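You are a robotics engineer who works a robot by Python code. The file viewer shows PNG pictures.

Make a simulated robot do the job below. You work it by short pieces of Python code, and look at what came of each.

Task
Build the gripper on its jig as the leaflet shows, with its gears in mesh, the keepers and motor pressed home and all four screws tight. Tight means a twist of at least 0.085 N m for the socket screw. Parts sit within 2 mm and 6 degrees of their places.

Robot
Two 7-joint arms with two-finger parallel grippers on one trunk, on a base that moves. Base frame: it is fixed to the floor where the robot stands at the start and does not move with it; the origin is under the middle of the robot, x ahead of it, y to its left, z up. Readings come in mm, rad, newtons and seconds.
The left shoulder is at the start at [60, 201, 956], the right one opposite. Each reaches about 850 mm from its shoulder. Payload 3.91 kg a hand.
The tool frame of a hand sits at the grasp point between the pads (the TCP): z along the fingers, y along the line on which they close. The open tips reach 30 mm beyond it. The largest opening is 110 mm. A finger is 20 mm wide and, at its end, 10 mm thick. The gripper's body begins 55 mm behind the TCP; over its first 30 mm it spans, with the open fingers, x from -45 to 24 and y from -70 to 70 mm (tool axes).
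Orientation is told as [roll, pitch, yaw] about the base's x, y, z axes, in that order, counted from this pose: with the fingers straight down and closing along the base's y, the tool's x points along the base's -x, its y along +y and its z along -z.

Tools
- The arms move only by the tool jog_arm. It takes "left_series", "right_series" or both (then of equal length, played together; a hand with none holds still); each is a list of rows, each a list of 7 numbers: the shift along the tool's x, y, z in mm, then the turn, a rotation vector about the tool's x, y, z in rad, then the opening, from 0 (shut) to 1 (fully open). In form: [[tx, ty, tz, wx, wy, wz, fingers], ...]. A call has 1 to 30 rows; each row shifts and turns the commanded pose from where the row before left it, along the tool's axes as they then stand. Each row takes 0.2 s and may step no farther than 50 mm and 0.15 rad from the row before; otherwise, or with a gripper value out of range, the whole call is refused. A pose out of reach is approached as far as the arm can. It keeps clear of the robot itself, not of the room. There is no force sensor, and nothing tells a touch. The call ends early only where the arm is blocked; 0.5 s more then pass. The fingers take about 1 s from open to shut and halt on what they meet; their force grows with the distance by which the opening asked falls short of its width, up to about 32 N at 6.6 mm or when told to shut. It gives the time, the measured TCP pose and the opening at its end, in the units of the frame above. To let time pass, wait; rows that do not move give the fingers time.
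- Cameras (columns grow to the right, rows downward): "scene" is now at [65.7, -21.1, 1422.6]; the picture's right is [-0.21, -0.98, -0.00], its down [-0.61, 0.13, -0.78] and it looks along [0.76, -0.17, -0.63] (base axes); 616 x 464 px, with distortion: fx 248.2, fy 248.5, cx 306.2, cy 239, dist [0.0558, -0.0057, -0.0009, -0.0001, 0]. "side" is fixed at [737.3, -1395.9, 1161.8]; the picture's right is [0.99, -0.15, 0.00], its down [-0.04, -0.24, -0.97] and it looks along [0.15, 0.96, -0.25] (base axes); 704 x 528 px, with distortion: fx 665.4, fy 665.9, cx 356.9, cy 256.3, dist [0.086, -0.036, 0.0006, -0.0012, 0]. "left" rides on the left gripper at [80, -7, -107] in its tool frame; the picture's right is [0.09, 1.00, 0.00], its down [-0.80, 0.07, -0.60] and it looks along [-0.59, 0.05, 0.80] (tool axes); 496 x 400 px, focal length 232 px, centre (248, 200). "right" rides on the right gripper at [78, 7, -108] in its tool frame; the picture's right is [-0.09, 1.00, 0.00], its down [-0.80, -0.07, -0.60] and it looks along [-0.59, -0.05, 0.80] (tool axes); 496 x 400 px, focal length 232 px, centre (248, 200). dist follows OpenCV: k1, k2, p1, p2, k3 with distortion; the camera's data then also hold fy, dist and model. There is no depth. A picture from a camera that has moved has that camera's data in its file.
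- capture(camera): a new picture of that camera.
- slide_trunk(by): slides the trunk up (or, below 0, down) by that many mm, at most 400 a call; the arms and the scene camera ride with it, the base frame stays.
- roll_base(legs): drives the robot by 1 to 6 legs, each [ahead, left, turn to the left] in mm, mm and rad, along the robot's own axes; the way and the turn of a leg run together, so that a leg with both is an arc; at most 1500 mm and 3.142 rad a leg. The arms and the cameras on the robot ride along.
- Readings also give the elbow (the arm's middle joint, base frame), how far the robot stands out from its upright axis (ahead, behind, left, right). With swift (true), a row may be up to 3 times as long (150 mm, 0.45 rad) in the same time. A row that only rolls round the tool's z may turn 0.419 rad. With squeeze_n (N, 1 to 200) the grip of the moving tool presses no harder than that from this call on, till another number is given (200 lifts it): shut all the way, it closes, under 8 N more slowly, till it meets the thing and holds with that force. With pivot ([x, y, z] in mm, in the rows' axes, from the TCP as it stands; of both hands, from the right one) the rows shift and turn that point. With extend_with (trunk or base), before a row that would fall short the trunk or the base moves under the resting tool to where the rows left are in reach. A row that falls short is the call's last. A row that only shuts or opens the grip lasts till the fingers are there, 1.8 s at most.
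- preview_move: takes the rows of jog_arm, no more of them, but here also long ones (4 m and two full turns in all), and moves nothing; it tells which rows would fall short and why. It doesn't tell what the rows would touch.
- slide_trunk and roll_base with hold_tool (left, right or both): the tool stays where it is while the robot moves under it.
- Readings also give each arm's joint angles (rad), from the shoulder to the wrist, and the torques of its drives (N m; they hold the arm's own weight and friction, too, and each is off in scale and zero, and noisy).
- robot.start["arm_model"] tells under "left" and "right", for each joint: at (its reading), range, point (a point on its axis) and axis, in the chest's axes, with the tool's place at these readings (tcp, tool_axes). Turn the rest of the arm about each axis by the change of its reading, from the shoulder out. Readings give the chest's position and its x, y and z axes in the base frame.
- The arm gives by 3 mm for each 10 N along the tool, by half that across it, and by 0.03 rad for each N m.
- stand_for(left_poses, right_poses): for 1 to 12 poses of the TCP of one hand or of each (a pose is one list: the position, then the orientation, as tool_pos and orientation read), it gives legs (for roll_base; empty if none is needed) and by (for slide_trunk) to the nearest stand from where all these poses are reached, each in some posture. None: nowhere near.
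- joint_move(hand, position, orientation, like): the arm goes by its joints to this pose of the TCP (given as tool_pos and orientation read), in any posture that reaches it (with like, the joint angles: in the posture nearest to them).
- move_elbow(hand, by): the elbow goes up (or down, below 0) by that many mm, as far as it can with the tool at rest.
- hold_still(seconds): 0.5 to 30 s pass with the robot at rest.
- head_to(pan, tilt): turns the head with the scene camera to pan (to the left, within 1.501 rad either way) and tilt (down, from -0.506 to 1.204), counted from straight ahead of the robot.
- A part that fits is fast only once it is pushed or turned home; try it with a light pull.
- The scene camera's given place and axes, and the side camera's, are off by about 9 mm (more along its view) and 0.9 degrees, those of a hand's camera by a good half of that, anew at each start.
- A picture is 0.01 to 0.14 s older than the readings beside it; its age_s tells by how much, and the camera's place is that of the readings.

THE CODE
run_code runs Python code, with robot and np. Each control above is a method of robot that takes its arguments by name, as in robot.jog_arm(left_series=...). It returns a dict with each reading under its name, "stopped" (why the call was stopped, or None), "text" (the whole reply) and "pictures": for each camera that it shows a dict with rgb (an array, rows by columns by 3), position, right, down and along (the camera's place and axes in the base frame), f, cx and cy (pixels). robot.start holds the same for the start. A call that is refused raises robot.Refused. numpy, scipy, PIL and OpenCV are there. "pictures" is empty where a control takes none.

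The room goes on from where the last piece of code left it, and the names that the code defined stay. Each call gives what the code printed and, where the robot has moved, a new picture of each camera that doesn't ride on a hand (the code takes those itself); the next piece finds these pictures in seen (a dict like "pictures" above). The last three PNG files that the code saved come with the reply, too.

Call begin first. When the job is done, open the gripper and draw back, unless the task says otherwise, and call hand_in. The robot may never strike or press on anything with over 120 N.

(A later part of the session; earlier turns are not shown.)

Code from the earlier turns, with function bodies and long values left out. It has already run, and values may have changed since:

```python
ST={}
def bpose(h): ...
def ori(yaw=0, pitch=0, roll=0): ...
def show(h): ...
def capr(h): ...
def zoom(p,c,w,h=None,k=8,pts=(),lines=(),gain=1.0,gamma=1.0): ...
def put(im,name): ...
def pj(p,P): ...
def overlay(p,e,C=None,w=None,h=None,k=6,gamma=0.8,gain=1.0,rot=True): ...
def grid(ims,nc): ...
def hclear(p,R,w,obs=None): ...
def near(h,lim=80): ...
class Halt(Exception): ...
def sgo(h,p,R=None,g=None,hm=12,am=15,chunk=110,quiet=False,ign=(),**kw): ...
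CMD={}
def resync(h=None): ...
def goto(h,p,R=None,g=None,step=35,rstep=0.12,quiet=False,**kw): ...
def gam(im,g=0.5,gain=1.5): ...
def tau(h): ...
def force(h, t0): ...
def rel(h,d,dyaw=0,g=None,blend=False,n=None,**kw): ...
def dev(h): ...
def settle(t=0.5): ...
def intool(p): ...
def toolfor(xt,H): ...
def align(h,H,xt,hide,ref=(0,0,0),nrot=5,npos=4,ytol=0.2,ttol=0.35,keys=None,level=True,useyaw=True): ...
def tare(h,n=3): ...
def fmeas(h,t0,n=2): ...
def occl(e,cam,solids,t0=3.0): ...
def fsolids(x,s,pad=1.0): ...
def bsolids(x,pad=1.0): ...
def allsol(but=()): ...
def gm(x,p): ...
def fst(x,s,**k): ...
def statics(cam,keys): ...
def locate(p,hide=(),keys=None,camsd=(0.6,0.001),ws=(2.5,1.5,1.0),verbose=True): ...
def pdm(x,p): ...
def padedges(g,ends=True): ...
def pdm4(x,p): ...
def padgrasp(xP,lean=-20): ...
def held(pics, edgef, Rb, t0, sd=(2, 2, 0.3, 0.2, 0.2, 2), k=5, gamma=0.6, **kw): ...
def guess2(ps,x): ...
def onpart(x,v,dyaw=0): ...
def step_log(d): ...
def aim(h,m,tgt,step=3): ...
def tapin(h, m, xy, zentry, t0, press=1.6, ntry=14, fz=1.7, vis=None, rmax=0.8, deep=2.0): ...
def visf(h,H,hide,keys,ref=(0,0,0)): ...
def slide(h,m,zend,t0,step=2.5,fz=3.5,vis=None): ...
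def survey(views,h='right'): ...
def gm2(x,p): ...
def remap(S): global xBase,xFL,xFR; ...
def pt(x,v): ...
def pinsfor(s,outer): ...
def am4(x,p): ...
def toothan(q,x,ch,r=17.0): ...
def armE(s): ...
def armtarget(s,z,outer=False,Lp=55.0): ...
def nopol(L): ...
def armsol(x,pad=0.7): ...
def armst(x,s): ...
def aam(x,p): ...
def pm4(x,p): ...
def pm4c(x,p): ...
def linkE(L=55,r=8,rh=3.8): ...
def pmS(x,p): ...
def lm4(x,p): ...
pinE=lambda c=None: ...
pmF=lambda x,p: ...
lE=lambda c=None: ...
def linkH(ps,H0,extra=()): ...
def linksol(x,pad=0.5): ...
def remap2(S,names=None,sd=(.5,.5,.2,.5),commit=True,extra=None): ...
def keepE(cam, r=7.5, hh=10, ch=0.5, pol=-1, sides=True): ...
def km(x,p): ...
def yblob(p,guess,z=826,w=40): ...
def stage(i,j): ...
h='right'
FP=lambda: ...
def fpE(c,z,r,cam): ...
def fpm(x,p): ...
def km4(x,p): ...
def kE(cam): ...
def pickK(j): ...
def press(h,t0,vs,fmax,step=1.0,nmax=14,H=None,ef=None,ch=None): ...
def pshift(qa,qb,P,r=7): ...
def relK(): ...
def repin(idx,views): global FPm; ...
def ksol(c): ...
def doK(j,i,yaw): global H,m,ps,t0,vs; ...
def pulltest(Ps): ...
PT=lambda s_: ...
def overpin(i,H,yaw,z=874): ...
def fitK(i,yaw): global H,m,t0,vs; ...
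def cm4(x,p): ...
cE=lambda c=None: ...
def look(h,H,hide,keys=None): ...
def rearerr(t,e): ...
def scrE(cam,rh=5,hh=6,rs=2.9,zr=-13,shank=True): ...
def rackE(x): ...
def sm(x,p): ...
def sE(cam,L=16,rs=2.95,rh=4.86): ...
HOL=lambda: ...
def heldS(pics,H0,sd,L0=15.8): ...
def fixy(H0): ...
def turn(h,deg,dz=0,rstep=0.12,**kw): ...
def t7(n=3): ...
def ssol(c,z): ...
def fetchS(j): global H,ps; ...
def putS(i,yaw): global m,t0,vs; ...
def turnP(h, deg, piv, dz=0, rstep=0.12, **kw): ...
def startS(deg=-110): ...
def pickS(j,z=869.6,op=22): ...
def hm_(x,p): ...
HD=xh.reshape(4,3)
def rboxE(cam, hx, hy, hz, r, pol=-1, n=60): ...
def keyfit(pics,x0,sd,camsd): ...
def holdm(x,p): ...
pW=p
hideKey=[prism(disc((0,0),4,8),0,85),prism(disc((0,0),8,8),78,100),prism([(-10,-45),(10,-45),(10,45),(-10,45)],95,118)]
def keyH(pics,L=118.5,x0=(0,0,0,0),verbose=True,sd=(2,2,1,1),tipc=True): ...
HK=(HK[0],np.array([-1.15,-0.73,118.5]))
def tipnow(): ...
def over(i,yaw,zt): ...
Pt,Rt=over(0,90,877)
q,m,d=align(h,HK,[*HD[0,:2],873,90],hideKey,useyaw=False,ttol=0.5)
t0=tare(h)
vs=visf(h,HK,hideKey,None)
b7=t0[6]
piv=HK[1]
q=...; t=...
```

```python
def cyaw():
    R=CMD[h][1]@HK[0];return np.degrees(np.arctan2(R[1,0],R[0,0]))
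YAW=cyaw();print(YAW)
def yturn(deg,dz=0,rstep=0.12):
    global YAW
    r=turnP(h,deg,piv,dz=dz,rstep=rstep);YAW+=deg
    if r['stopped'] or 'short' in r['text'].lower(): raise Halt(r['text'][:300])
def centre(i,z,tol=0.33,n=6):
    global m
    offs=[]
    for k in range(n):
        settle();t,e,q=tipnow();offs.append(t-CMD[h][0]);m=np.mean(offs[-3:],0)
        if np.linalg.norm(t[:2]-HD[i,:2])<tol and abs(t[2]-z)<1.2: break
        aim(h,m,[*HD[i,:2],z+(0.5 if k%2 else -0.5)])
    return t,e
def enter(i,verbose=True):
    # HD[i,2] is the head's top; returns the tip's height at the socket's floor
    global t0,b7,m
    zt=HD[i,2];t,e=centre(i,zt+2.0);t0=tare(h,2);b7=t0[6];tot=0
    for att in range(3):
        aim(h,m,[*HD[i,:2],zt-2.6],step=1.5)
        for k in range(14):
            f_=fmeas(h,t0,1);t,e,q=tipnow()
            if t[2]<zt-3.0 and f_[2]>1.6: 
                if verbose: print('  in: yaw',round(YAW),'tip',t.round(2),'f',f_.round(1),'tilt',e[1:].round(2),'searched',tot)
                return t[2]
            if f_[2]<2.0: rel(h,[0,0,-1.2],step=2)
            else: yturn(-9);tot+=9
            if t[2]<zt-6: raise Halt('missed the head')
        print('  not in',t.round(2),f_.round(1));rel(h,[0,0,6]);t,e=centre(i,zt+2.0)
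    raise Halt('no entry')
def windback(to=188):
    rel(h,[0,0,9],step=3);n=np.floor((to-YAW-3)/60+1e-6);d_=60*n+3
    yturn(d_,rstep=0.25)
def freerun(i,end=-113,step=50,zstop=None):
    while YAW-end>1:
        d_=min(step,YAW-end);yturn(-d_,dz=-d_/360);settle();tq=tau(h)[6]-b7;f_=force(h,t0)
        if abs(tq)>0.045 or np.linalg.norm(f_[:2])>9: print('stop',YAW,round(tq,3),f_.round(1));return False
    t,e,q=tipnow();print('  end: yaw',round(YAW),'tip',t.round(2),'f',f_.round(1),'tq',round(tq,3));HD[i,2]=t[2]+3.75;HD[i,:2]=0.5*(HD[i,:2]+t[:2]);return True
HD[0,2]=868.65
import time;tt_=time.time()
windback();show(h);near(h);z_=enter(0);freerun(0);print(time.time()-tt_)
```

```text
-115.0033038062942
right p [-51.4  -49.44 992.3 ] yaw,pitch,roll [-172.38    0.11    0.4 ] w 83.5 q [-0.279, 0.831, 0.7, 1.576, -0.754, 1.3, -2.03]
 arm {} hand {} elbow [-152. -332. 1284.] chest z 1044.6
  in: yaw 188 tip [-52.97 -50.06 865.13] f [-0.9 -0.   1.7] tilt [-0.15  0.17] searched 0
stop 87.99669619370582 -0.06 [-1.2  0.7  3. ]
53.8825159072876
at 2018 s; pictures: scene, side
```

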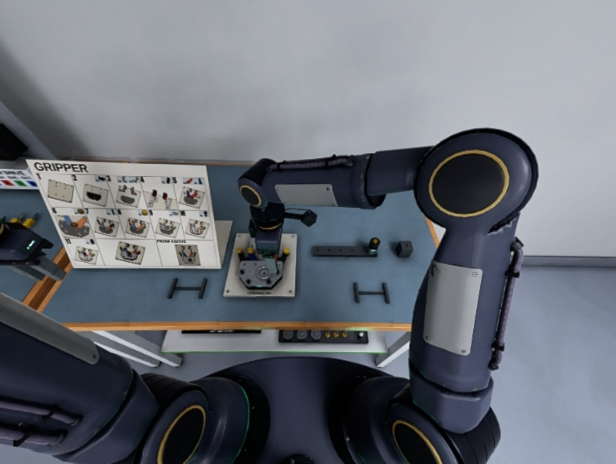

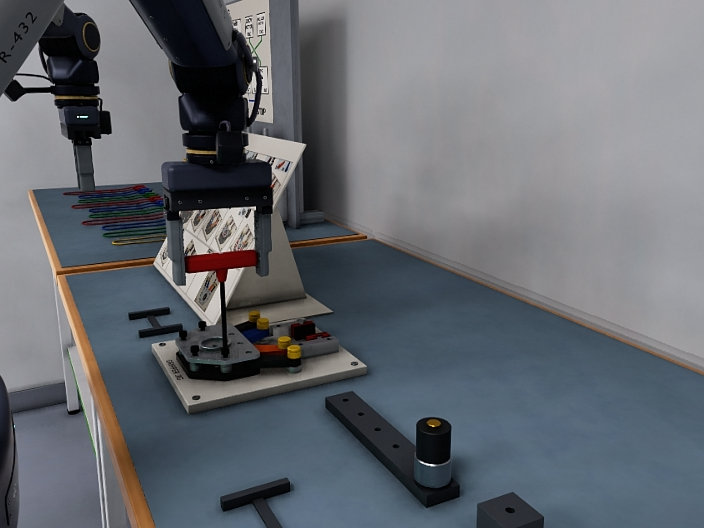

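```python
tt_=time.time();L=[]
for i in range(10): settle();L.append(tau(h)[6])
print(b7,np.round(L,2),np.mean(L),np.std(L),time.time()-tt_)
tt_=time.time();p=capr(h);print(time.time()-tt_);tt_=time.time();t,e,q=tipnow();print(time.time()-tt_,t.round(2))
B7=-0.023
def freerun(i,end=-113,step=50):
    while YAW-end>1:
        d_=min(step,YAW-end);yturn(-d_,dz=-d_/360);settle();tq=tau(h)[6]-B7;f_=force(h,t0)
        if abs(tq)>0.035: tq=t7(4)-B7
        if abs(tq)>0.035 or np.linalg.norm(f_[:2])>9: print('stop',YAW,round(tq,3),f_.round(1));return False
    t,e,q=tipnow();print('  end: yaw',round(YAW),'tip',t.round(2),'f',f_.round(1),'tq',round(tq,3));HD[i,2]=t[2]+3.75;HD[i,:2]=0.5*(HD[i,:2]+t[:2]);return True
freerun(0)
```

```text
-0.03 [-0.05 -0.06 -0.04 -0.04 -0.03 -0.03  0.   -0.03 -0.04 -0.02] -0.034 0.015620499351813309 23.38483238220215
0.8417007923126221
0.7351326942443848 [-52.74 -50.21 864.78]
  end: yaw -112 tip [-53.02 -50.42 863.81] f [-5.6  3.4 -0.8] tq -0.017
at 2037 s; pictures: scene, side
```

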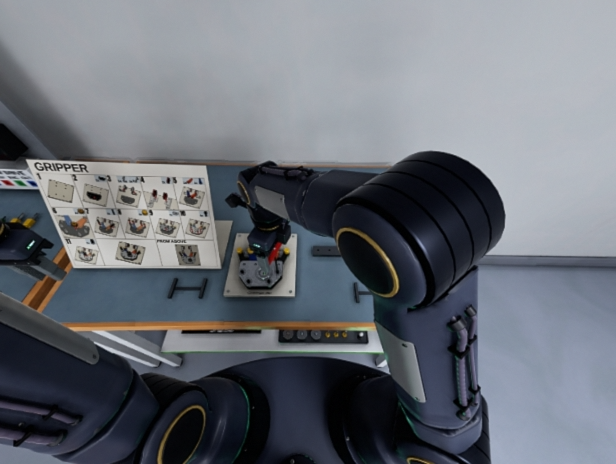

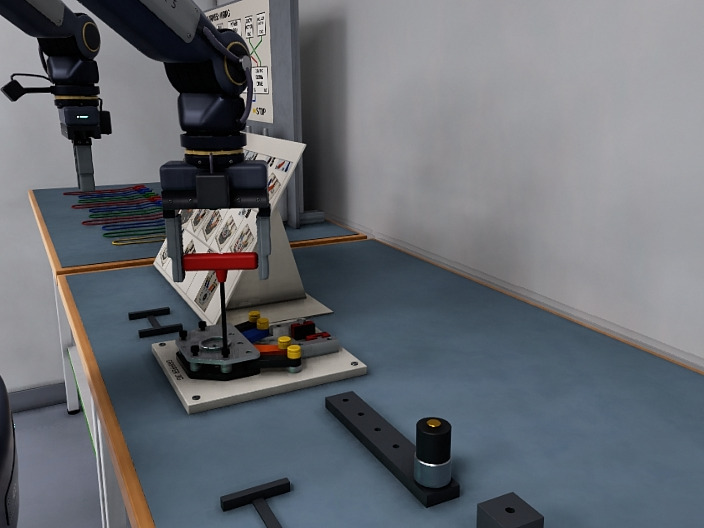

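```python
def freerun(i,end=-113,step=75):
    global TURN
    while YAW-end>1:
        d_=min(step,YAW-end);yturn(-d_,dz=-d_/360,rstep=0.2);TURN[i]+=d_;tq=tau(h)[6]-B7
        if abs(tq)>0.045: tq=t7(3)-B7
        if abs(tq)>0.045: print('stop',YAW,round(tq,3));return False
    settle();t,e,q=tipnow();print('  end: yaw',round(YAW),'tip',t.round(2),'turned',round(TURN[i]),'expect z',round(Z0[i]-3.75-TURN[i]/360,2),'tq',round(tq,3))
    HD[i,2]=Z0[i]-TURN[i]/360;HD[i,:2]=0.7*HD[i,:2]+0.3*t[:2];return True
Z0=[869.24,869.1,869.1,869.07];TURN=[485.,0,0,0];HD[0,2]=Z0[0]-485/360;B7=-0.026
tt_=time.time()
for k in range(3):
    windback();z_=enter(0)
    if not freerun(0): break
print(time.time()-tt_)
```

```text
in: yaw 131 tip [-52.8  -49.75 863.84] f [0.3 0.3 1.6] tilt [ 0.28 -0.11] searched 0
  end: yaw -113 tip [-53.52 -50.11 863.24] turned 729 expect z 863.47 tq 0.006
  in: yaw 130 tip [-53.17 -49.46 863.34] f [-0.9  0.3  2.8] tilt [-0.17  0.36] searched 0
  end: yaw -113 tip [-53.15 -50.24 862.47] turned 972 expect z 862.79 tq -0.024
  in: yaw 130 tip [-52.93 -49.69 862.63] f [1.9 0.5 2.5] tilt [0.25 0.12] searched 0
  end: yaw -113 tip [-53.28 -50.17 861.95] turned 1215 expect z 862.12 tq -0.004
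220.45203161239624
at 2097 s; pictures: scene, side
```

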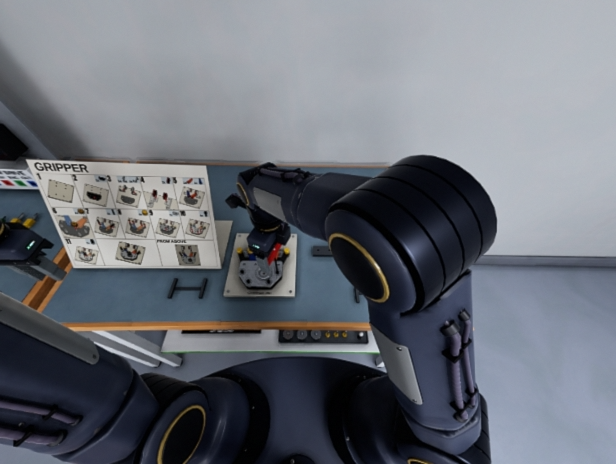

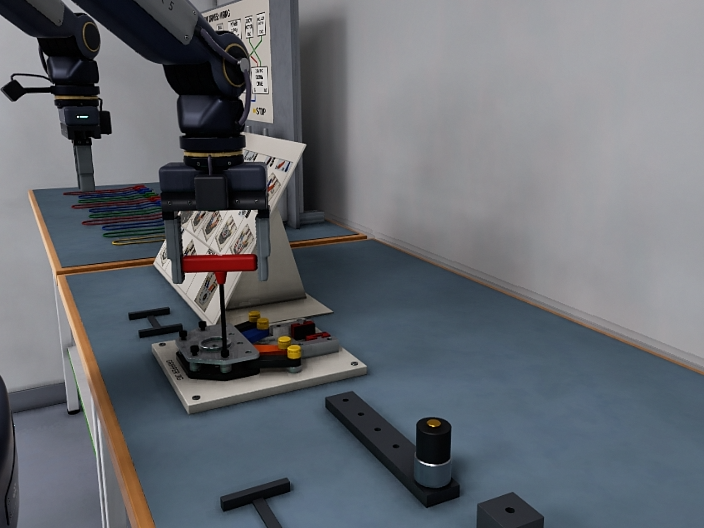

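```python
windback(135);z_=enter(0);freerun(0)
windback(195);z_=enter(0)
LOGT=[]
def creep(i,step=4,end=-113,thr=0.05):
    while YAW-end>1:
        yturn(-step,dz=-step/360);TURN[i]+=step;tq=tau(h)[6]-B7;LOGT.append((i,TURN[i],tq))
        if abs(tq)>thr:
            tq=t7(3)-B7;print('  at',round(TURN[i]),'tq',round(tq,3))
            if abs(tq)>thr*0.8: return True
    return False
tt_=time.time();print(creep(0),YAW,TURN[0],time.time()-tt_);print(np.round([l[2] for l in LOGT],2))
t,e,q=tipnow();print(t.round(2),e.round(2));put(gam(overlay(q,None,C=t,w=70,h=70,k=12),0.6,1.3),'a.png')
```

```text
in: yaw 130 tip [-52.85 -49.63 862.05] f [0.6 2.3 2.5] tilt [-0.15  0.07] searched 0
  end: yaw -113 tip [-53.   -50.26 861.1 ] turned 1458 expect z 861.44 tq -0.017
  in: yaw 190 tip [-52.98 -50.09 861.91] f [0.2 1.7 3.5] tilt [-0.14  0.15] searched 0
  at 1506 tq -0.031
  at 1526 tq -0.011
  at 1590 tq -0.021
  at 1618 tq -0.024
  at 1734 tq 0.029
  at 1742 tq 0.049
True -94.0 1741.9966961937057 304.275119304657
[ 0.03  0.03  0.05  0.02  0.03 -0.02  0.02 -0.03 -0.04  0.01  0.05 -0.07  0.02  0.03 -0.01  0.04  0.08  0.04 -0.    0.02  0.04 -0.02  0.01  0.01  0.01 -0.03
  0.04  0.02  0.02 -0.    0.02 -0.03  0.06  0.02  0.01  0.02  0.02  0.03 -0.03 -0.05  0.03  0.03  0.02  0.01  0.05 -0.03 -0.02 -0.04  0.01  0.02  0.03 -0.
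  0.01  0.01  0.02 -0.04  0.04  0.03 -0.   -0.    0.03  0.02  0.05  0.04  0.05  0.03  0.04  0.04  0.06  0.03  0.07]
[-53.6  -50.01 860.88] [-94.07  -0.3   -0.19]
at 2187 s; pictures: scene, side, a.png
```

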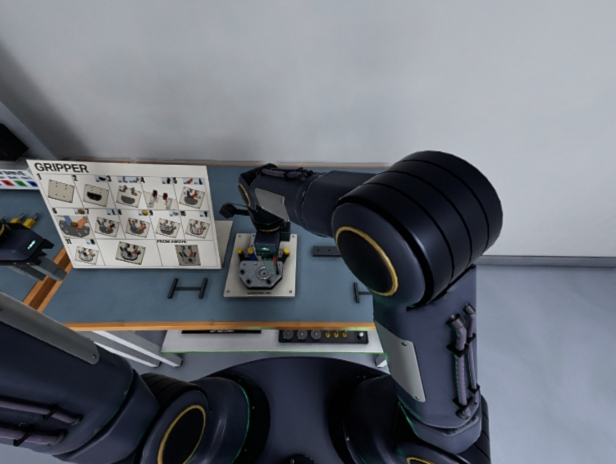

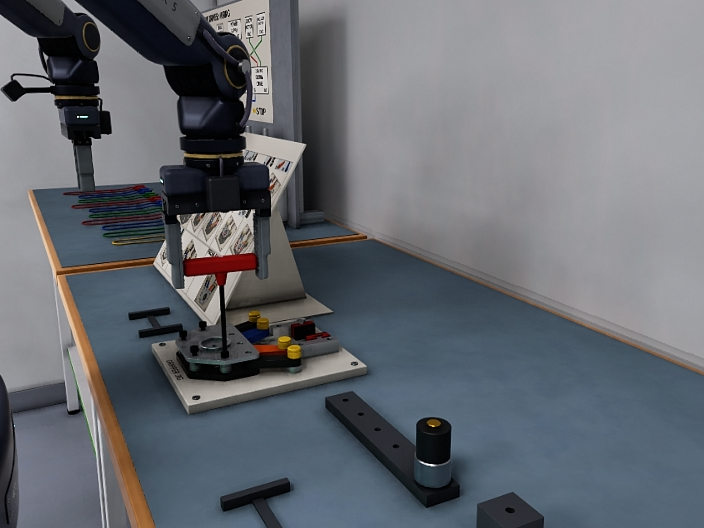

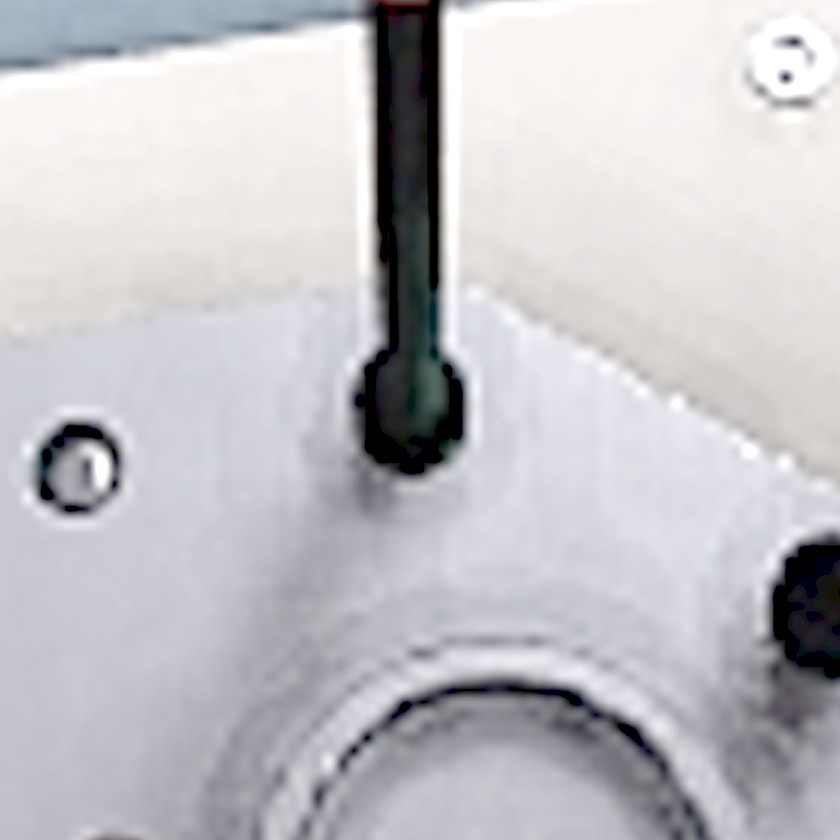

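```python
for k in range(6):
    yturn(-5);TURN[0]+=5;a_=tau(h)[6]-B7;tq=t7(5)-B7;print(round(YAW),round(TURN[0]),round(a_,3),round(tq,3),ST['right_joint angles'][6],ST['right_width'])
    if tq>0.16: break
```

```text
-99 1747 0.086 0.068 2.325 83.5
-104 1752 0.096 0.066 2.4 83.5
-109 1757 0.076 0.056 2.475 83.5
-114 1762 0.156 0.096 2.543 83.5
-119 1767 0.146 0.096 2.62 83.5
-124 1772 0.106 0.118 2.693 83.5
at 2206 s; pictures: scene, side
```

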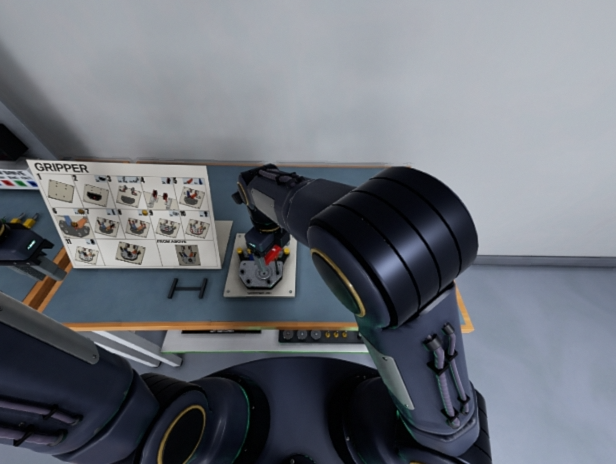

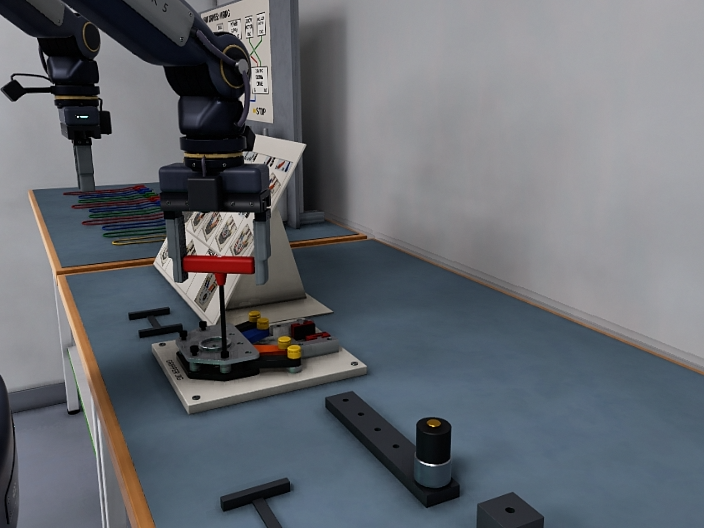

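```python
def unload():
    yturn(2.5);tq=t7(2)-B7
    if tq>0.03: yturn(1.5);tq=t7(2)-B7
    t_=tare(h,1);rel(h,[0,0,3],step=1.5);f_=fmeas(h,t_,1);print('  unloaded tq',round(tq,3),'lift f',f_.round(1))
def goscrew(i,yaw):
    global YAW
    rel(h,[0,0,880-(CMD[h][0][2]-118.5)],step=4)
    if abs(yaw-YAW)>1: yturn(yaw-YAW,rstep=0.25)
    Pt,Rt=over(i,YAW,880);sgo(h,Pt,Rt,quiet=True);aim(h,Rt@HK[1],[*HD[i,:2],HD[i,2]+3.5]);near(h)
def checkkey():
    p=capr(h);Hn,x,im=keyH([p],x0=(HK[1][0],HK[1][1],-1.03,0),sd=(0.01,1,0.01,0.5),tipc=False,verbose=False)
    xh_,_,_=keyfit([intool(p)],[-1.03,0,8.85,89.8,41.6,7.73,9.16,4.41],[2,.001,1,2,.001,.001,.001,.001],None);print('  key y',x[1].round(2))
def rundown(i,upto=1540):
    first=True
    while TURN[i]<upto-1:
        if not first: windback(195)
        y0=YAW;enter(i);TURN[i]+=0;first=False
        if not freerun(i,end=max(-113,YAW-(upto-TURN[i]))): return False
    return True
HD[0,2]=864.45
unload();goscrew(2,188);checkkey()
tt_=time.time();print(rundown(2),time.time()-tt_)
```

```text
unloaded tq 0.016 lift f [ 0.1 -0.2 -1.3]
cmd/meas differ [-3.1    1.169  5.096]
 arm {} hand {} elbow [-154. -263. 1282.] chest z 1047.0
fit n 20 med 0.102 inl 0.95 
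 x [-0.04 -0.    7.34 89.98 41.6   7.73  9.16  4.41] 
 sd [0.27 0.   0.42 0.15 0.   0.   0.   0.  ]
  key y -0.65
  not in [-82.57  28.06 867.27] [-0.7  1.3  6. ]
  not in [-83.16  27.93 867.1 ] [-3.4  2.9 -0.3]
  not in [-83.07  28.23 867.2 ] [-4.3  4.4  2. ]
Traceback (most recent call last):
  File "code178", line 22, in <module>
    tt_=time.time();print(rundown(2),time.time()-tt_)
                          ~~~~~~~^^^
  File "code178", line 17, in rundown
    y0=YAW;enter(i);TURN[i]+=0;first=False
           ~~~~~^^^
  File "code173", line 31, in enter
    raise Halt('no entry')
Halt: no entry
at 2292 s; pictures: scene, side
```

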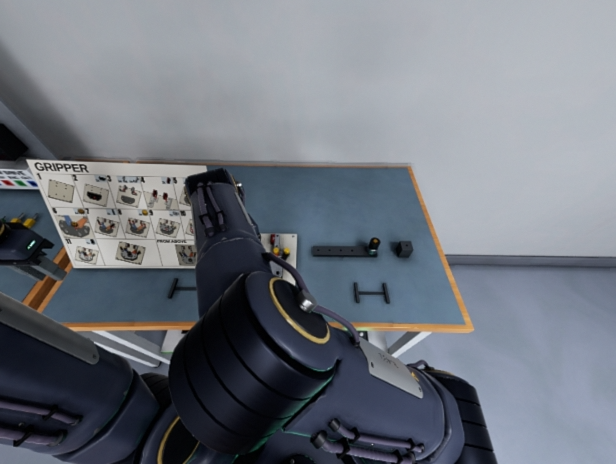

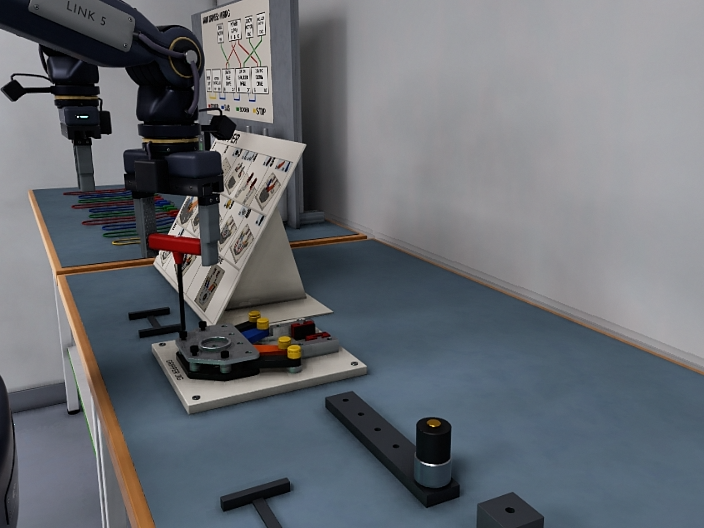

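```python
print(YAW,cyaw());show(h);near(h)
rel(h,[0,0,10],step=3);yturn(0-YAW,rstep=0.2);show(h);print(CMD[h][0],dev(h))
goto(h,[-60,-83,1000],quiet=True);settle();p=capr(h)
Hn,x,im=keyH([p],x0=(-1.15,-0.73,-1.03,0),sd=(2,2,0.01,0.5))
xh_,_,_=keyfit([intool(p)],[-1.03,0,8.85,89.8,41.6,7.73,9.16,4.41],[2,.001,1,2,.001,.001,.001,.001],None)
c_=pj(intool(p),np.array([0,0,50.]))
put(grid([gam(np.rot90(zoom(p_,c_,170,120,k=5.5),2),0.7,1.2) for p_ in(pW,p)],2),'a.png')
```

```text
-145.0 -145.2702183353983
right p [-81.54  29.23 989.4 ] yaw,pitch,roll [-145.11    0.34    0.46] w 83.5 q [-1.442, 1.101, -0.991, 1.435, 0.607, 1.258, 2.958]
 arm {} hand {} elbow [-351.  -91. 1292.] chest z 1045.0
right p [-84.89  29.94 999.9 ] yaw,pitch,roll [-0.1   0.52  0.17] w 83.5 q [-1.157, 0.859, -0.419, 1.443, 0.084, 1.141, 0.796]
[ -85.766   27.178 1000.538] [ 0.873  2.757 -0.638]
fit n 50 med 0.078 inl 1.0 
 x [-1.63 -0.72 -1.03  0.  ] 
 sd [0.12 0.07 0.01 0.12]
fit n 20 med 0.102 inl 0.75 
 x [-1.1   0.    9.36 89.65 41.6   7.73  9.16  4.41] 
 sd [0.29 0.   0.46 0.17 0.   0.   0.   0.  ]
at 2298 s; pictures: scene, side, a.png
```

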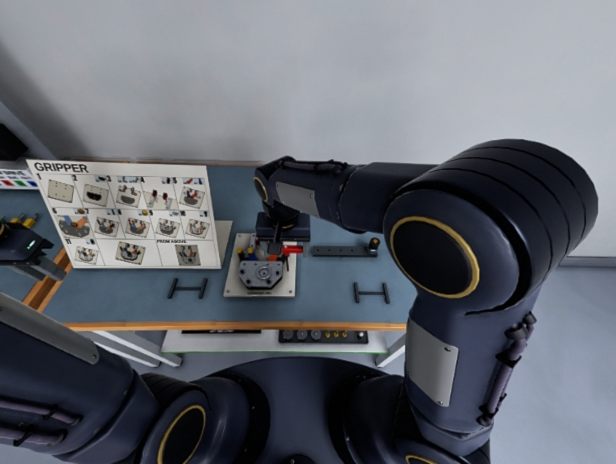

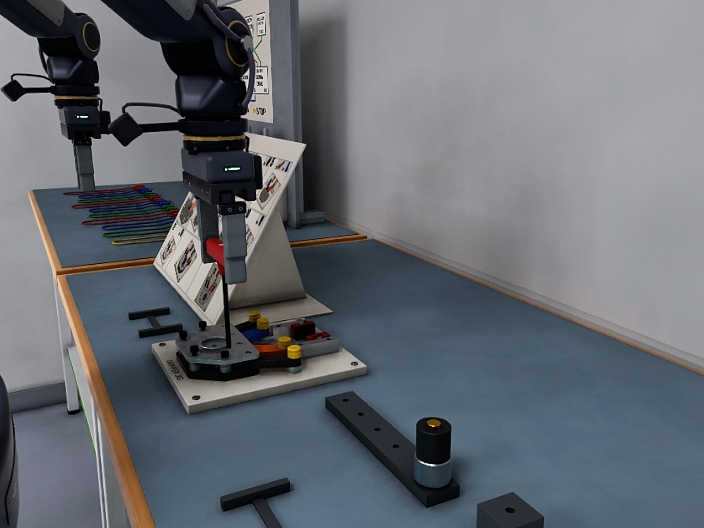

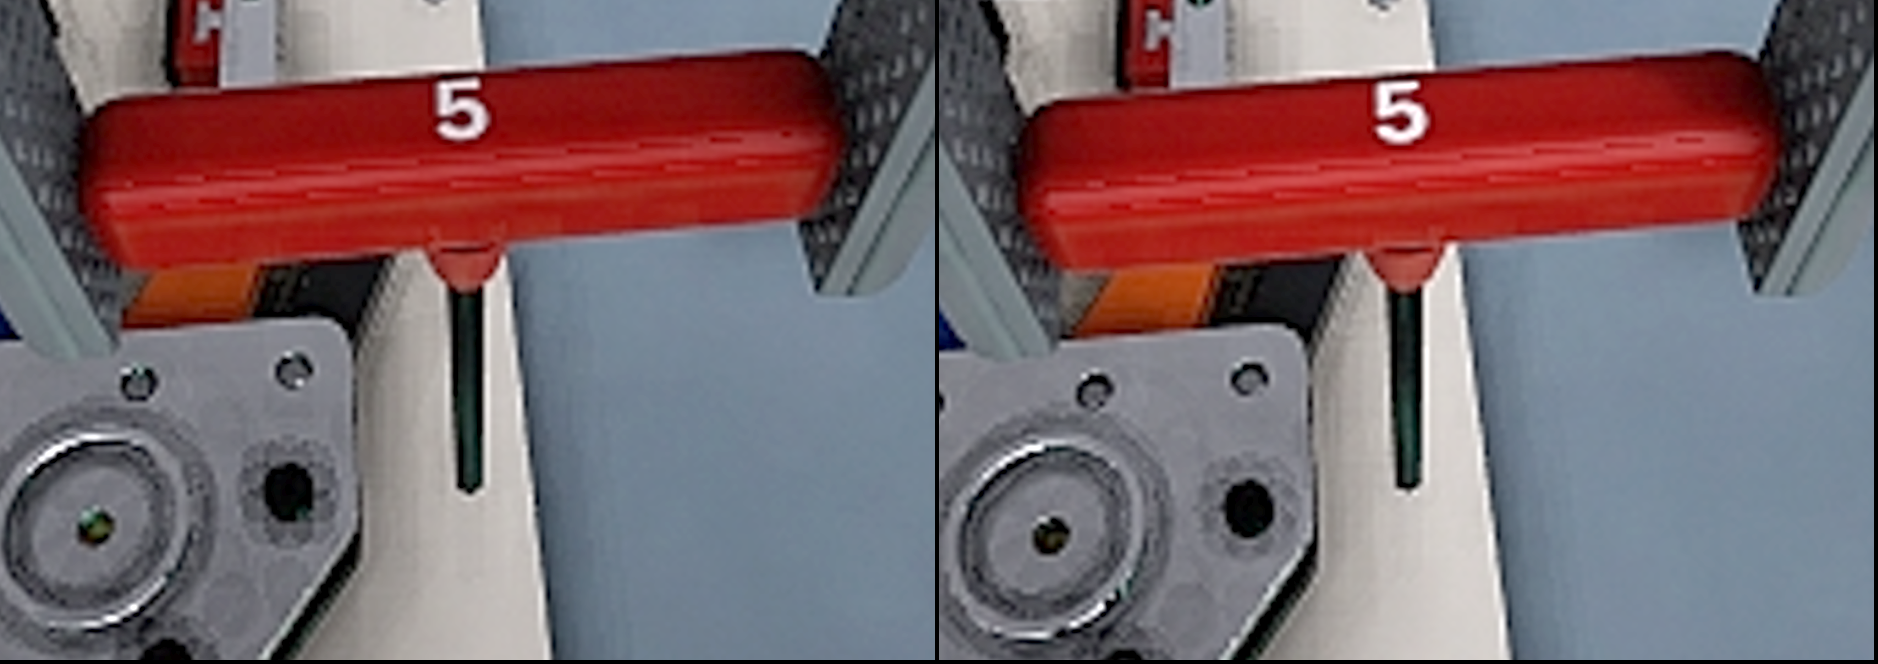

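```python
HK=(Hn[0],np.array([-1.55,-0.72,118.5]));piv=HK[1];resync(h)
def enter(i,verbose=True,ntry=9):
    global t0,m
    zt=HD[i,2];t,e=centre(i,zt+1.8);t0=tare(h,2);tot=0
    for k in range(ntry):
        aim(h,m,[*HD[i,:2],zt-3.0],step=1.5);f_=fmeas(h,t0,1);t,e,q=tipnow()
        if f_[2]<1.6:
            for j in range(4):
                rel(h,[0,0,-1.3],step=2);f_=fmeas(h,t0,1);t,e,q=tipnow()
                if f_[2]>1.6 or t[2]<zt-6: break
        print('   tap yaw',round(YAW),'tip',t.round(2),'f',f_.round(1),'tilt',e[1:].round(2))
        if t[2]<zt-6: raise Halt('missed the head')
        if t[2]<zt-2.9: return t[2]
        aim(h,m,[*HD[i,:2],zt+1.5],step=2);yturn(-13);t,e=centre(i,zt+1.5,n=3)
    raise Halt('no entry')
YAW=cyaw()
Pt,Rt=over(2,YAW,881);sgo(h,Pt,Rt,quiet=True);yturn(150-YAW,rstep=0.25);show(h)
q,m,d=align(h,HK,[*HD[2,:2],873,150],hideKey,useyaw=False,ttol=0.4,npos=2);YAW=cyaw()
HD[2,2]=868.5
z_=enter(2);print(z_)
t,e,q=tipnow();put(gam(overlay(q,None,C=t,w=70,h=70,k=12),0.6,1.3),'a.png')
```

```text
right p [ -81.49   25.63 1000.  ] yaw,pitch,roll [150.25  -0.23   0.23] w 83.5 q [-0.749, 0.834, 0.223, 1.435, -0.405, 1.208, -1.485]
 off [-0.21  0.25 -8.14] yaw 0 tilt [-0.07 -0.11] n 290
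 mean off [-0.05  0.02 -1.58] scatter [0.11 0.06 0.03] last [-0.15  0.07 -1.58] yaw [150.01  -0.05  -0.08]
   tap yaw 150 tip [-83.11  28.02 867.41] f [ 0.1 -0.6  4.3] tilt [-0.01 -0.15]
   tap yaw 137 tip [-83.23  27.87 864.77] f [0.9 0.4 2.3] tilt [ 0.01 -0.09]
864.768224092737
at 2313 s; pictures: scene, side, a.png
```

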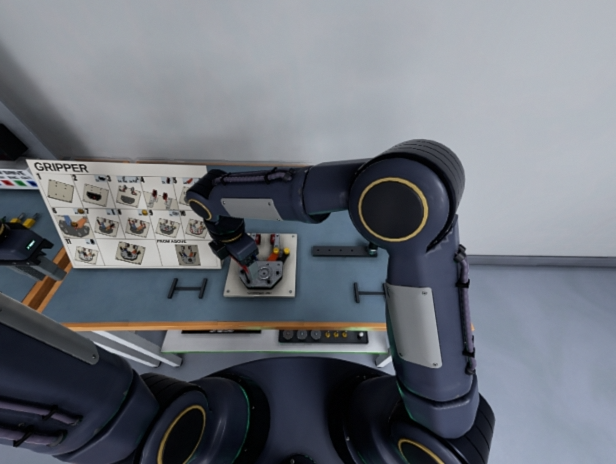

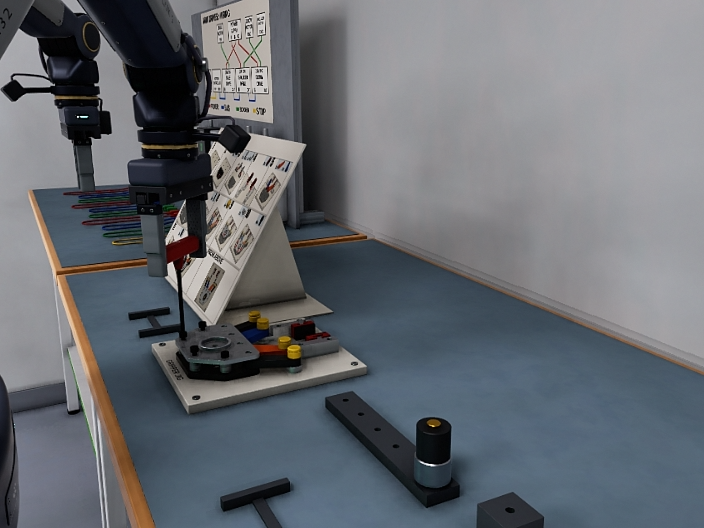

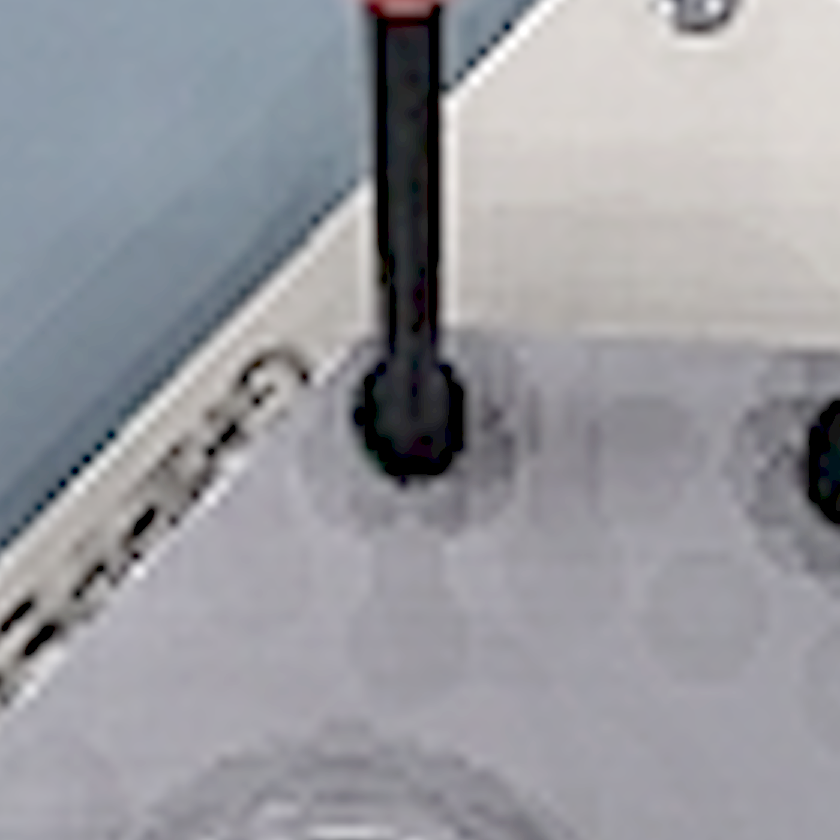

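```python
Z0=[869.24]*4;TURN[2]=250.;YEND=-100
def windback(to=205):
    rel(h,[0,0,9],step=3);n=np.floor((to-YAW-3)/60+1e-6);yturn(60*n+3,rstep=0.25)
def freerun(i,end=YEND,step=100):
    while YAW-end>1:
        d_=min(step,YAW-end);yturn(-d_,dz=-d_/360,rstep=0.2);TURN[i]+=d_;tq=tau(h)[6]-B7
        if tq>0.06: tq=t7(3)-B7
        if tq>0.06: print('stop',YAW,round(tq,3));return False
    settle();t,e,q=tipnow();print('  end: yaw',round(YAW),'tip',t.round(2),'turned',round(TURN[i]),'expect z',round(Z0[i]-3.75-TURN[i]/360,2),'tq',round(tq,3),'q7',ST['right_joint angles'][6])
    HD[i,2]=Z0[i]-TURN[i]/360;HD[i,:2]=0.7*HD[i,:2]+0.3*t[:2];return True
def rundown(i,upto=1600):
    # the key is in the socket at the start and at the end
    while True:
        if not freerun(i,end=max(YEND,YAW-(upto-TURN[i]))): return False
        if TURN[i]>upto-1: return True
        windback();enter(i)
def tighten(i,goal=0.15):
    tq=0
    while tq<goal:
        d_=20 if tq<0.04 else float(np.clip((goal+0.01-tq)/0.0022,5,20))
        if YAW-d_<-110:
            yturn(2);windback(150);enter(i);yturn(-3)
        yturn(-d_,dz=-d_/360);TURN[i]+=d_;tq=t7(2)-B7
        if tq>0.1: tq=(tq*2+(t7(3)-B7)*3)/5
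        HD[i,2]=max(864.4,Z0[i]-TURN[i]/360);print('  yaw',round(YAW),'turned',round(TURN[i]),'tq',round(tq,3))
        if TURN[i]>2100: raise Halt('no rise')
    t,e,q=tipnow();print('  tip',t.round(2))
tt_=time.time();print(rundown(2),time.time()-tt_)
```

```text
end: yaw -100 tip [-83.41  27.66 864.05] turned 487 expect z 864.14 tq 0.006 q7 2.251
   tap yaw 203 tip [-83.48  27.67 863.95] f [-0.3 -0.   5.2] tilt [0.1  0.14]
  end: yaw -100 tip [-83.26  27.42 862.85] turned 790 expect z 863.3 tq -0.004 q7 2.243
   tap yaw 203 tip [-83.43  27.72 863.29] f [-0.2  0.3  1.9] tilt [0.1  0.24]
  end: yaw -100 tip [-83.    28.07 862.28] turned 1093 expect z 862.45 tq -0.034 q7 2.243
   tap yaw 203 tip [-83.41  27.88 862.46] f [-0.2 -0.6  4.6] tilt [0.29 0.17]
  end: yaw -100 tip [-83.21  27.85 861.07] turned 1396 expect z 861.61 tq 0.046 q7 2.232
   tap yaw 203 tip [-83.51  27.8  861.8 ] f [-0.3 -0.1  2.8] tilt [0.33 0.19]
  end: yaw -1 tip [-83.27  27.89 861.57] turned 1600 expect z 861.05 tq -0.014 q7 0.754
True 294.80068707466125
at 2394 s; pictures: scene, side
```

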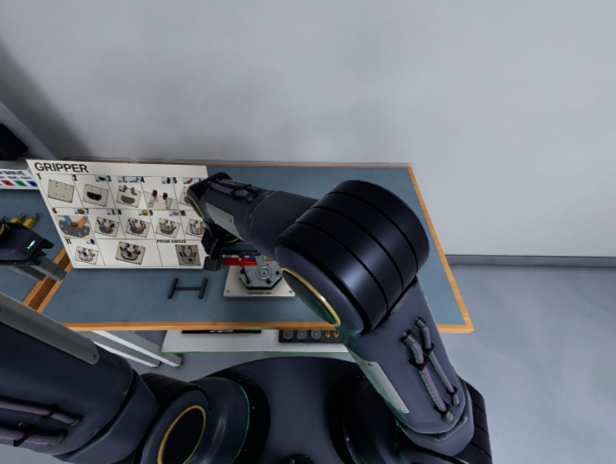

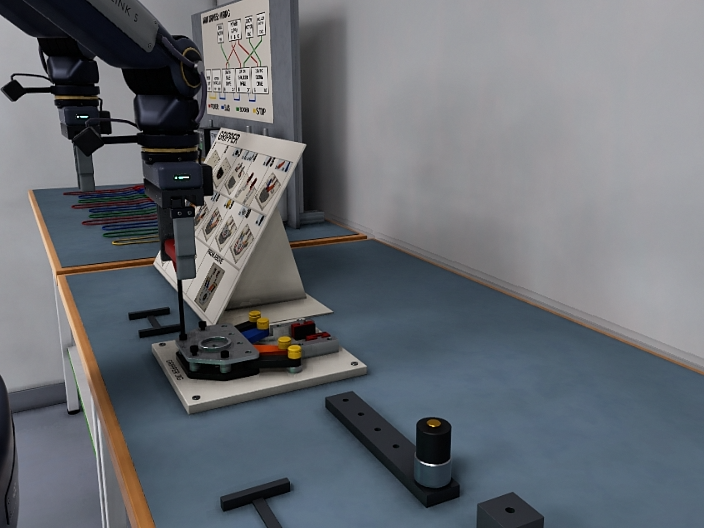

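```python
t,e,q=tipnow();print(t.round(2),TURN,YAW)
if t[2]<862.2 and TURN[2]>1500:
    tighten(2)
```

```text
[-83.27  27.9  861.56] [np.float64(1771.9966961937057), 0, np.float64(1600.0), 0] -1.019458652332787
  yaw -21 turned 1620 tq -0.019
  yaw -41 turned 1640 tq -0.039
  yaw -61 turned 1660 tq 0.001
  yaw -81 turned 1680 tq 0.006
  yaw -101 turned 1700 tq 0.061
   tap yaw 144 tip [-83.55  27.68 860.96] f [-0.4 -0.6  4.7] tilt [-0.04 -0.21]
  yaw 121 turned 1720 tq 0.152
  tip [-83.02  28.5  860.52]
at 2422 s; pictures: scene, side
```

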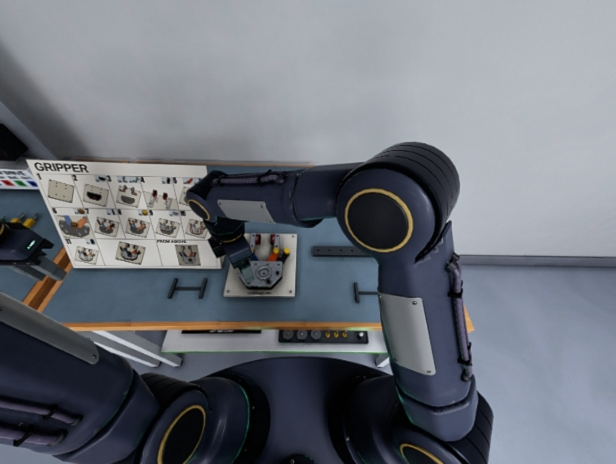

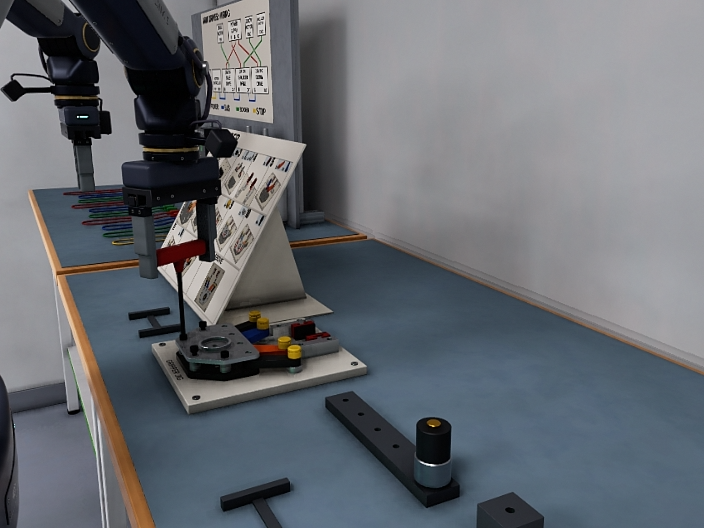

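```python
TQ={}
def confirm(i):
    a_=t7(6);yturn(3);b_=t7(2)
    if b_-B7>0.03: yturn(2)
    t_=tare(h,1);rel(h,[0,0,3],step=1.5);f_=fmeas(h,t_,1);rel(h,[0,0,4],step=2);c_=t7(6);TQ[i]=a_-c_
    print('screw',i,'loaded',round(a_,3),'backed',round(b_,3),'free',round(c_,3),'twist',round(a_-c_,3),'lift f',f_.round(1))
confirm(2)
def goscrew(i,yaw):
    global YAW
    rel(h,[0,0,881-(bpose(h)[0][2]-118.5)],step=4);resync(h);YAW=cyaw()
    Pt,Rt=over(i,YAW,881);sgo(h,Pt,Rt,quiet=True)
    if abs(yaw-YAW)>1: yturn(yaw-YAW,rstep=0.25)
    aim(h,CMD[h][1]@HK[1],[*HD[i,:2],HD[i,2]+4.5]);near(h)
    q,m_,d=align(h,HK,[*HD[i,:2],HD[i,2]+3.5,yaw],hideKey,useyaw=False,ttol=0.45,npos=1);YAW=cyaw()
p0=np.array([*HD[3,:2],983.]);print([min(hclear(p0,ori(y_),84).values()) for y_ in range(-110,211,40)])
goscrew(3,200);z_=enter(3);TURN[3]=60.
tt_=time.time();print(rundown(3),time.time()-tt_);near(h)
```

```text
screw 2 loaded 0.122 backed -0.02 free -0.03 twist 0.152 lift f [ 0.3  1.3 -7.2]
[95.8, 70.6, 70.2, 92.5, 105.3, 77.2, 70.2, 78.6, 82.1]
 arm {} hand {} elbow [-175. -223. 1290.] chest z 1045.7
 off [ 0.6   0.74 -3.29] yaw 0 tilt [-0.22 -0.13] n 336
 mean off [-0.24 -0.11 -0.38] scatter [0.24 0.11 0.1 ] last [-0.48 -0.21 -0.48] yaw [-159.95   -0.17   -0.19]
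   tap yaw -160 tip [-53.41  49.9  868.28] f [-1.2 -0.8  4.7] tilt [ 0.08 -0.01]
   tap yaw -173 tip [-53.22  49.98 868.91] f [-0.4 -0.4  7.1] tilt [-0.2   0.04]
   tap yaw -186 tip [-53.34  49.93 868.75] f [-0.8 -0.7  7.1] tilt [-0.32 -0.06]
   tap yaw -199 tip [-53.31  49.91 868.55] f [-0.8 -0.2  4.5] tilt [-0.04  0.11]
   tap yaw -212 tip [-53.46  49.89 865.89] f [-0.7  0.2  3. ] tilt [-0.09 -0.25]
Traceback (most recent call last):
  File "code183", line 17, in <module>
    tt_=time.time();print(rundown(3),time.time()-tt_);near(h)
                          ~~~~~~~^^^
  File "code181", line 14, in rundown
    if not freerun(i,end=max(YEND,YAW-(upto-TURN[i]))): return False
           ~~~~~~~^^^^^^^^^^^^^^^^^^^^^^^^^^^^^^^^^^^^
  File "code181", line 9, in freerun
    settle();t,e,q=tipnow();print('  end: yaw',round(YAW),'tip',t.round(2),'turned',round(TURN[i]),'expect z',round(Z0[i]-3.75-TURN[i]/360,2),'tq',round(tq,3),'q7',ST['right_joint angles'][6])
                                                                                                                                                         ^^
UnboundLocalError: cannot access local variable 'tq' where it is not associated with a value
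at 2470 s; pictures: scene, side
```

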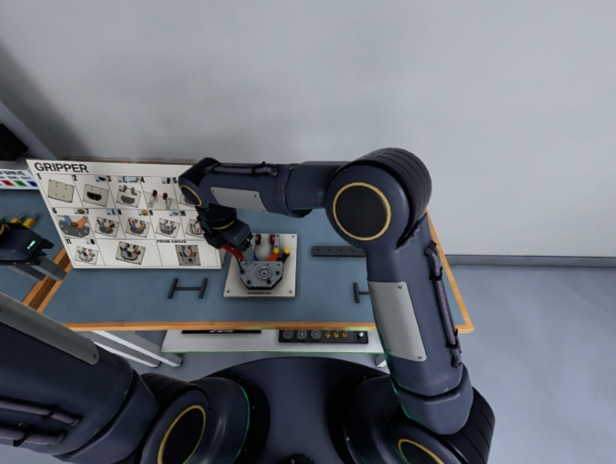

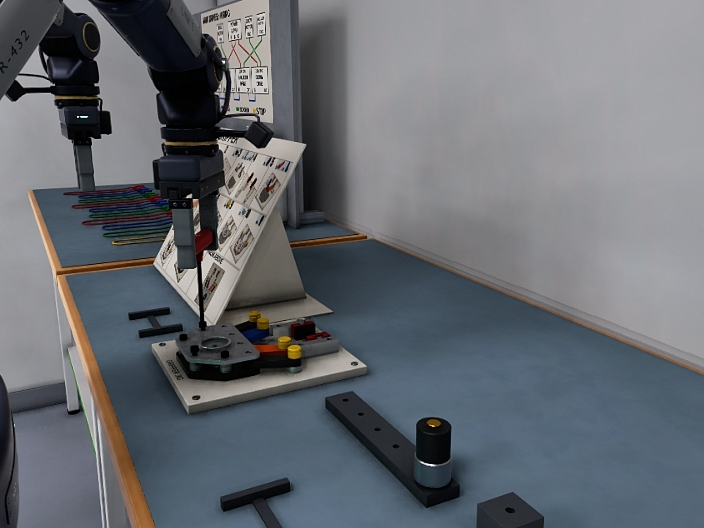

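```python
YAW+=360
def cyaw():
    R=CMD[h][1]@HK[0];y=np.degrees(np.arctan2(R[1,0],R[0,0]));return y+360*np.round((YAW-y)/360)
print(YAW,cyaw(),ST['right_joint angles'][6]);TURN[3]=30.
tt_=time.time();print(rundown(3),time.time()-tt_);near(h)
tighten(3)
```

```text
148.20161121071817 148.2016112107182 -1.532
  end: yaw -100 tip [-53.57  49.68 865.05] turned 278 expect z 864.72 tq 0.056 q7 2.241
   tap yaw 203 tip [-53.66  49.89 865.22] f [ 0.2 -0.   2.7] tilt [-0.05 -0.13]
  end: yaw -100 tip [-53.77  49.65 864.52] turned 581 expect z 863.88 tq -0.014 q7 2.243
   tap yaw 203 tip [-53.55  49.8  864.7 ] f [0.  1.  3.1] tilt [-0.27 -0.27]
  end: yaw -100 tip [-53.27  49.85 863.5 ] turned 884 expect z 863.03 tq -0.014 q7 2.234
   tap yaw 203 tip [-53.18  49.89 863.8 ] f [ 0.1 -0.3  4.8] tilt [-0.09 -0.25]
  end: yaw -100 tip [-53.35  49.77 862.61] turned 1187 expect z 862.19 tq 0.026 q7 2.238
   tap yaw 203 tip [-53.17  50.04 862.89] f [ 0.2 -0.   2.8] tilt [-0.27  0.06]
  end: yaw -100 tip [-53.51  49.74 862.  ] turned 1490 expect z 861.35 tq 0.006 q7 2.222
   tap yaw 203 tip [-53.46  49.92 862.02] f [ 0.1 -0.2  4.6] tilt [-0.22  0.15]
  end: yaw 93 tip [-52.85  49.97 861.56] turned 1600 expect z 861.05 tq -0.064 q7 -0.717
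True 401.7788772583008
 arm {} hand {'leaflet': 74.6} elbow [-231. -178. 1306.] chest z 1045.2
  yaw 73 turned 1620 tq -0.044
  yaw 53 turned 1640 tq 0.021
  yaw 33 turned 1660 tq -0.029
  yaw 13 turned 1680 tq 0.001
  yaw -7 turned 1700 tq -0.039
  yaw -27 turned 1720 tq 0.016
  yaw -47 turned 1740 tq 0.021
  yaw -67 turned 1760 tq 0.021
  yaw -87 turned 1780 tq 0.081
  yaw -107 turned 1800 tq 0.112
   tap yaw 138 tip [-52.95  49.85 861.63] f [ 0.6 -0.1  4.7] tilt [-0.07  0.06]
   tap yaw 125 tip [-53.02  49.9  864.03] f [-0.4 -0.7  6.8] tilt [0.09 0.08]
   tap yaw 112 tip [-52.96  49.87 864.07] f [-0.6 -0.6  7. ] tilt [ 0.28 -0.23]
   tap yaw 99 tip [-52.89  49.86 864.05] f [-0.7 -0.2  6.9] tilt [ 0.35 -0.03]
   tap yaw 86 tip [-53.19  49.7  861.4 ] f [0.2 0.8 2.5] tilt [-0.04  0.03]
  yaw 63 turned 1820 tq 0.122
  yaw 46 turned 1837 tq 0.186
  tip [-52.73  49.77 861.46]
at 2636 s; pictures: scene, side
```

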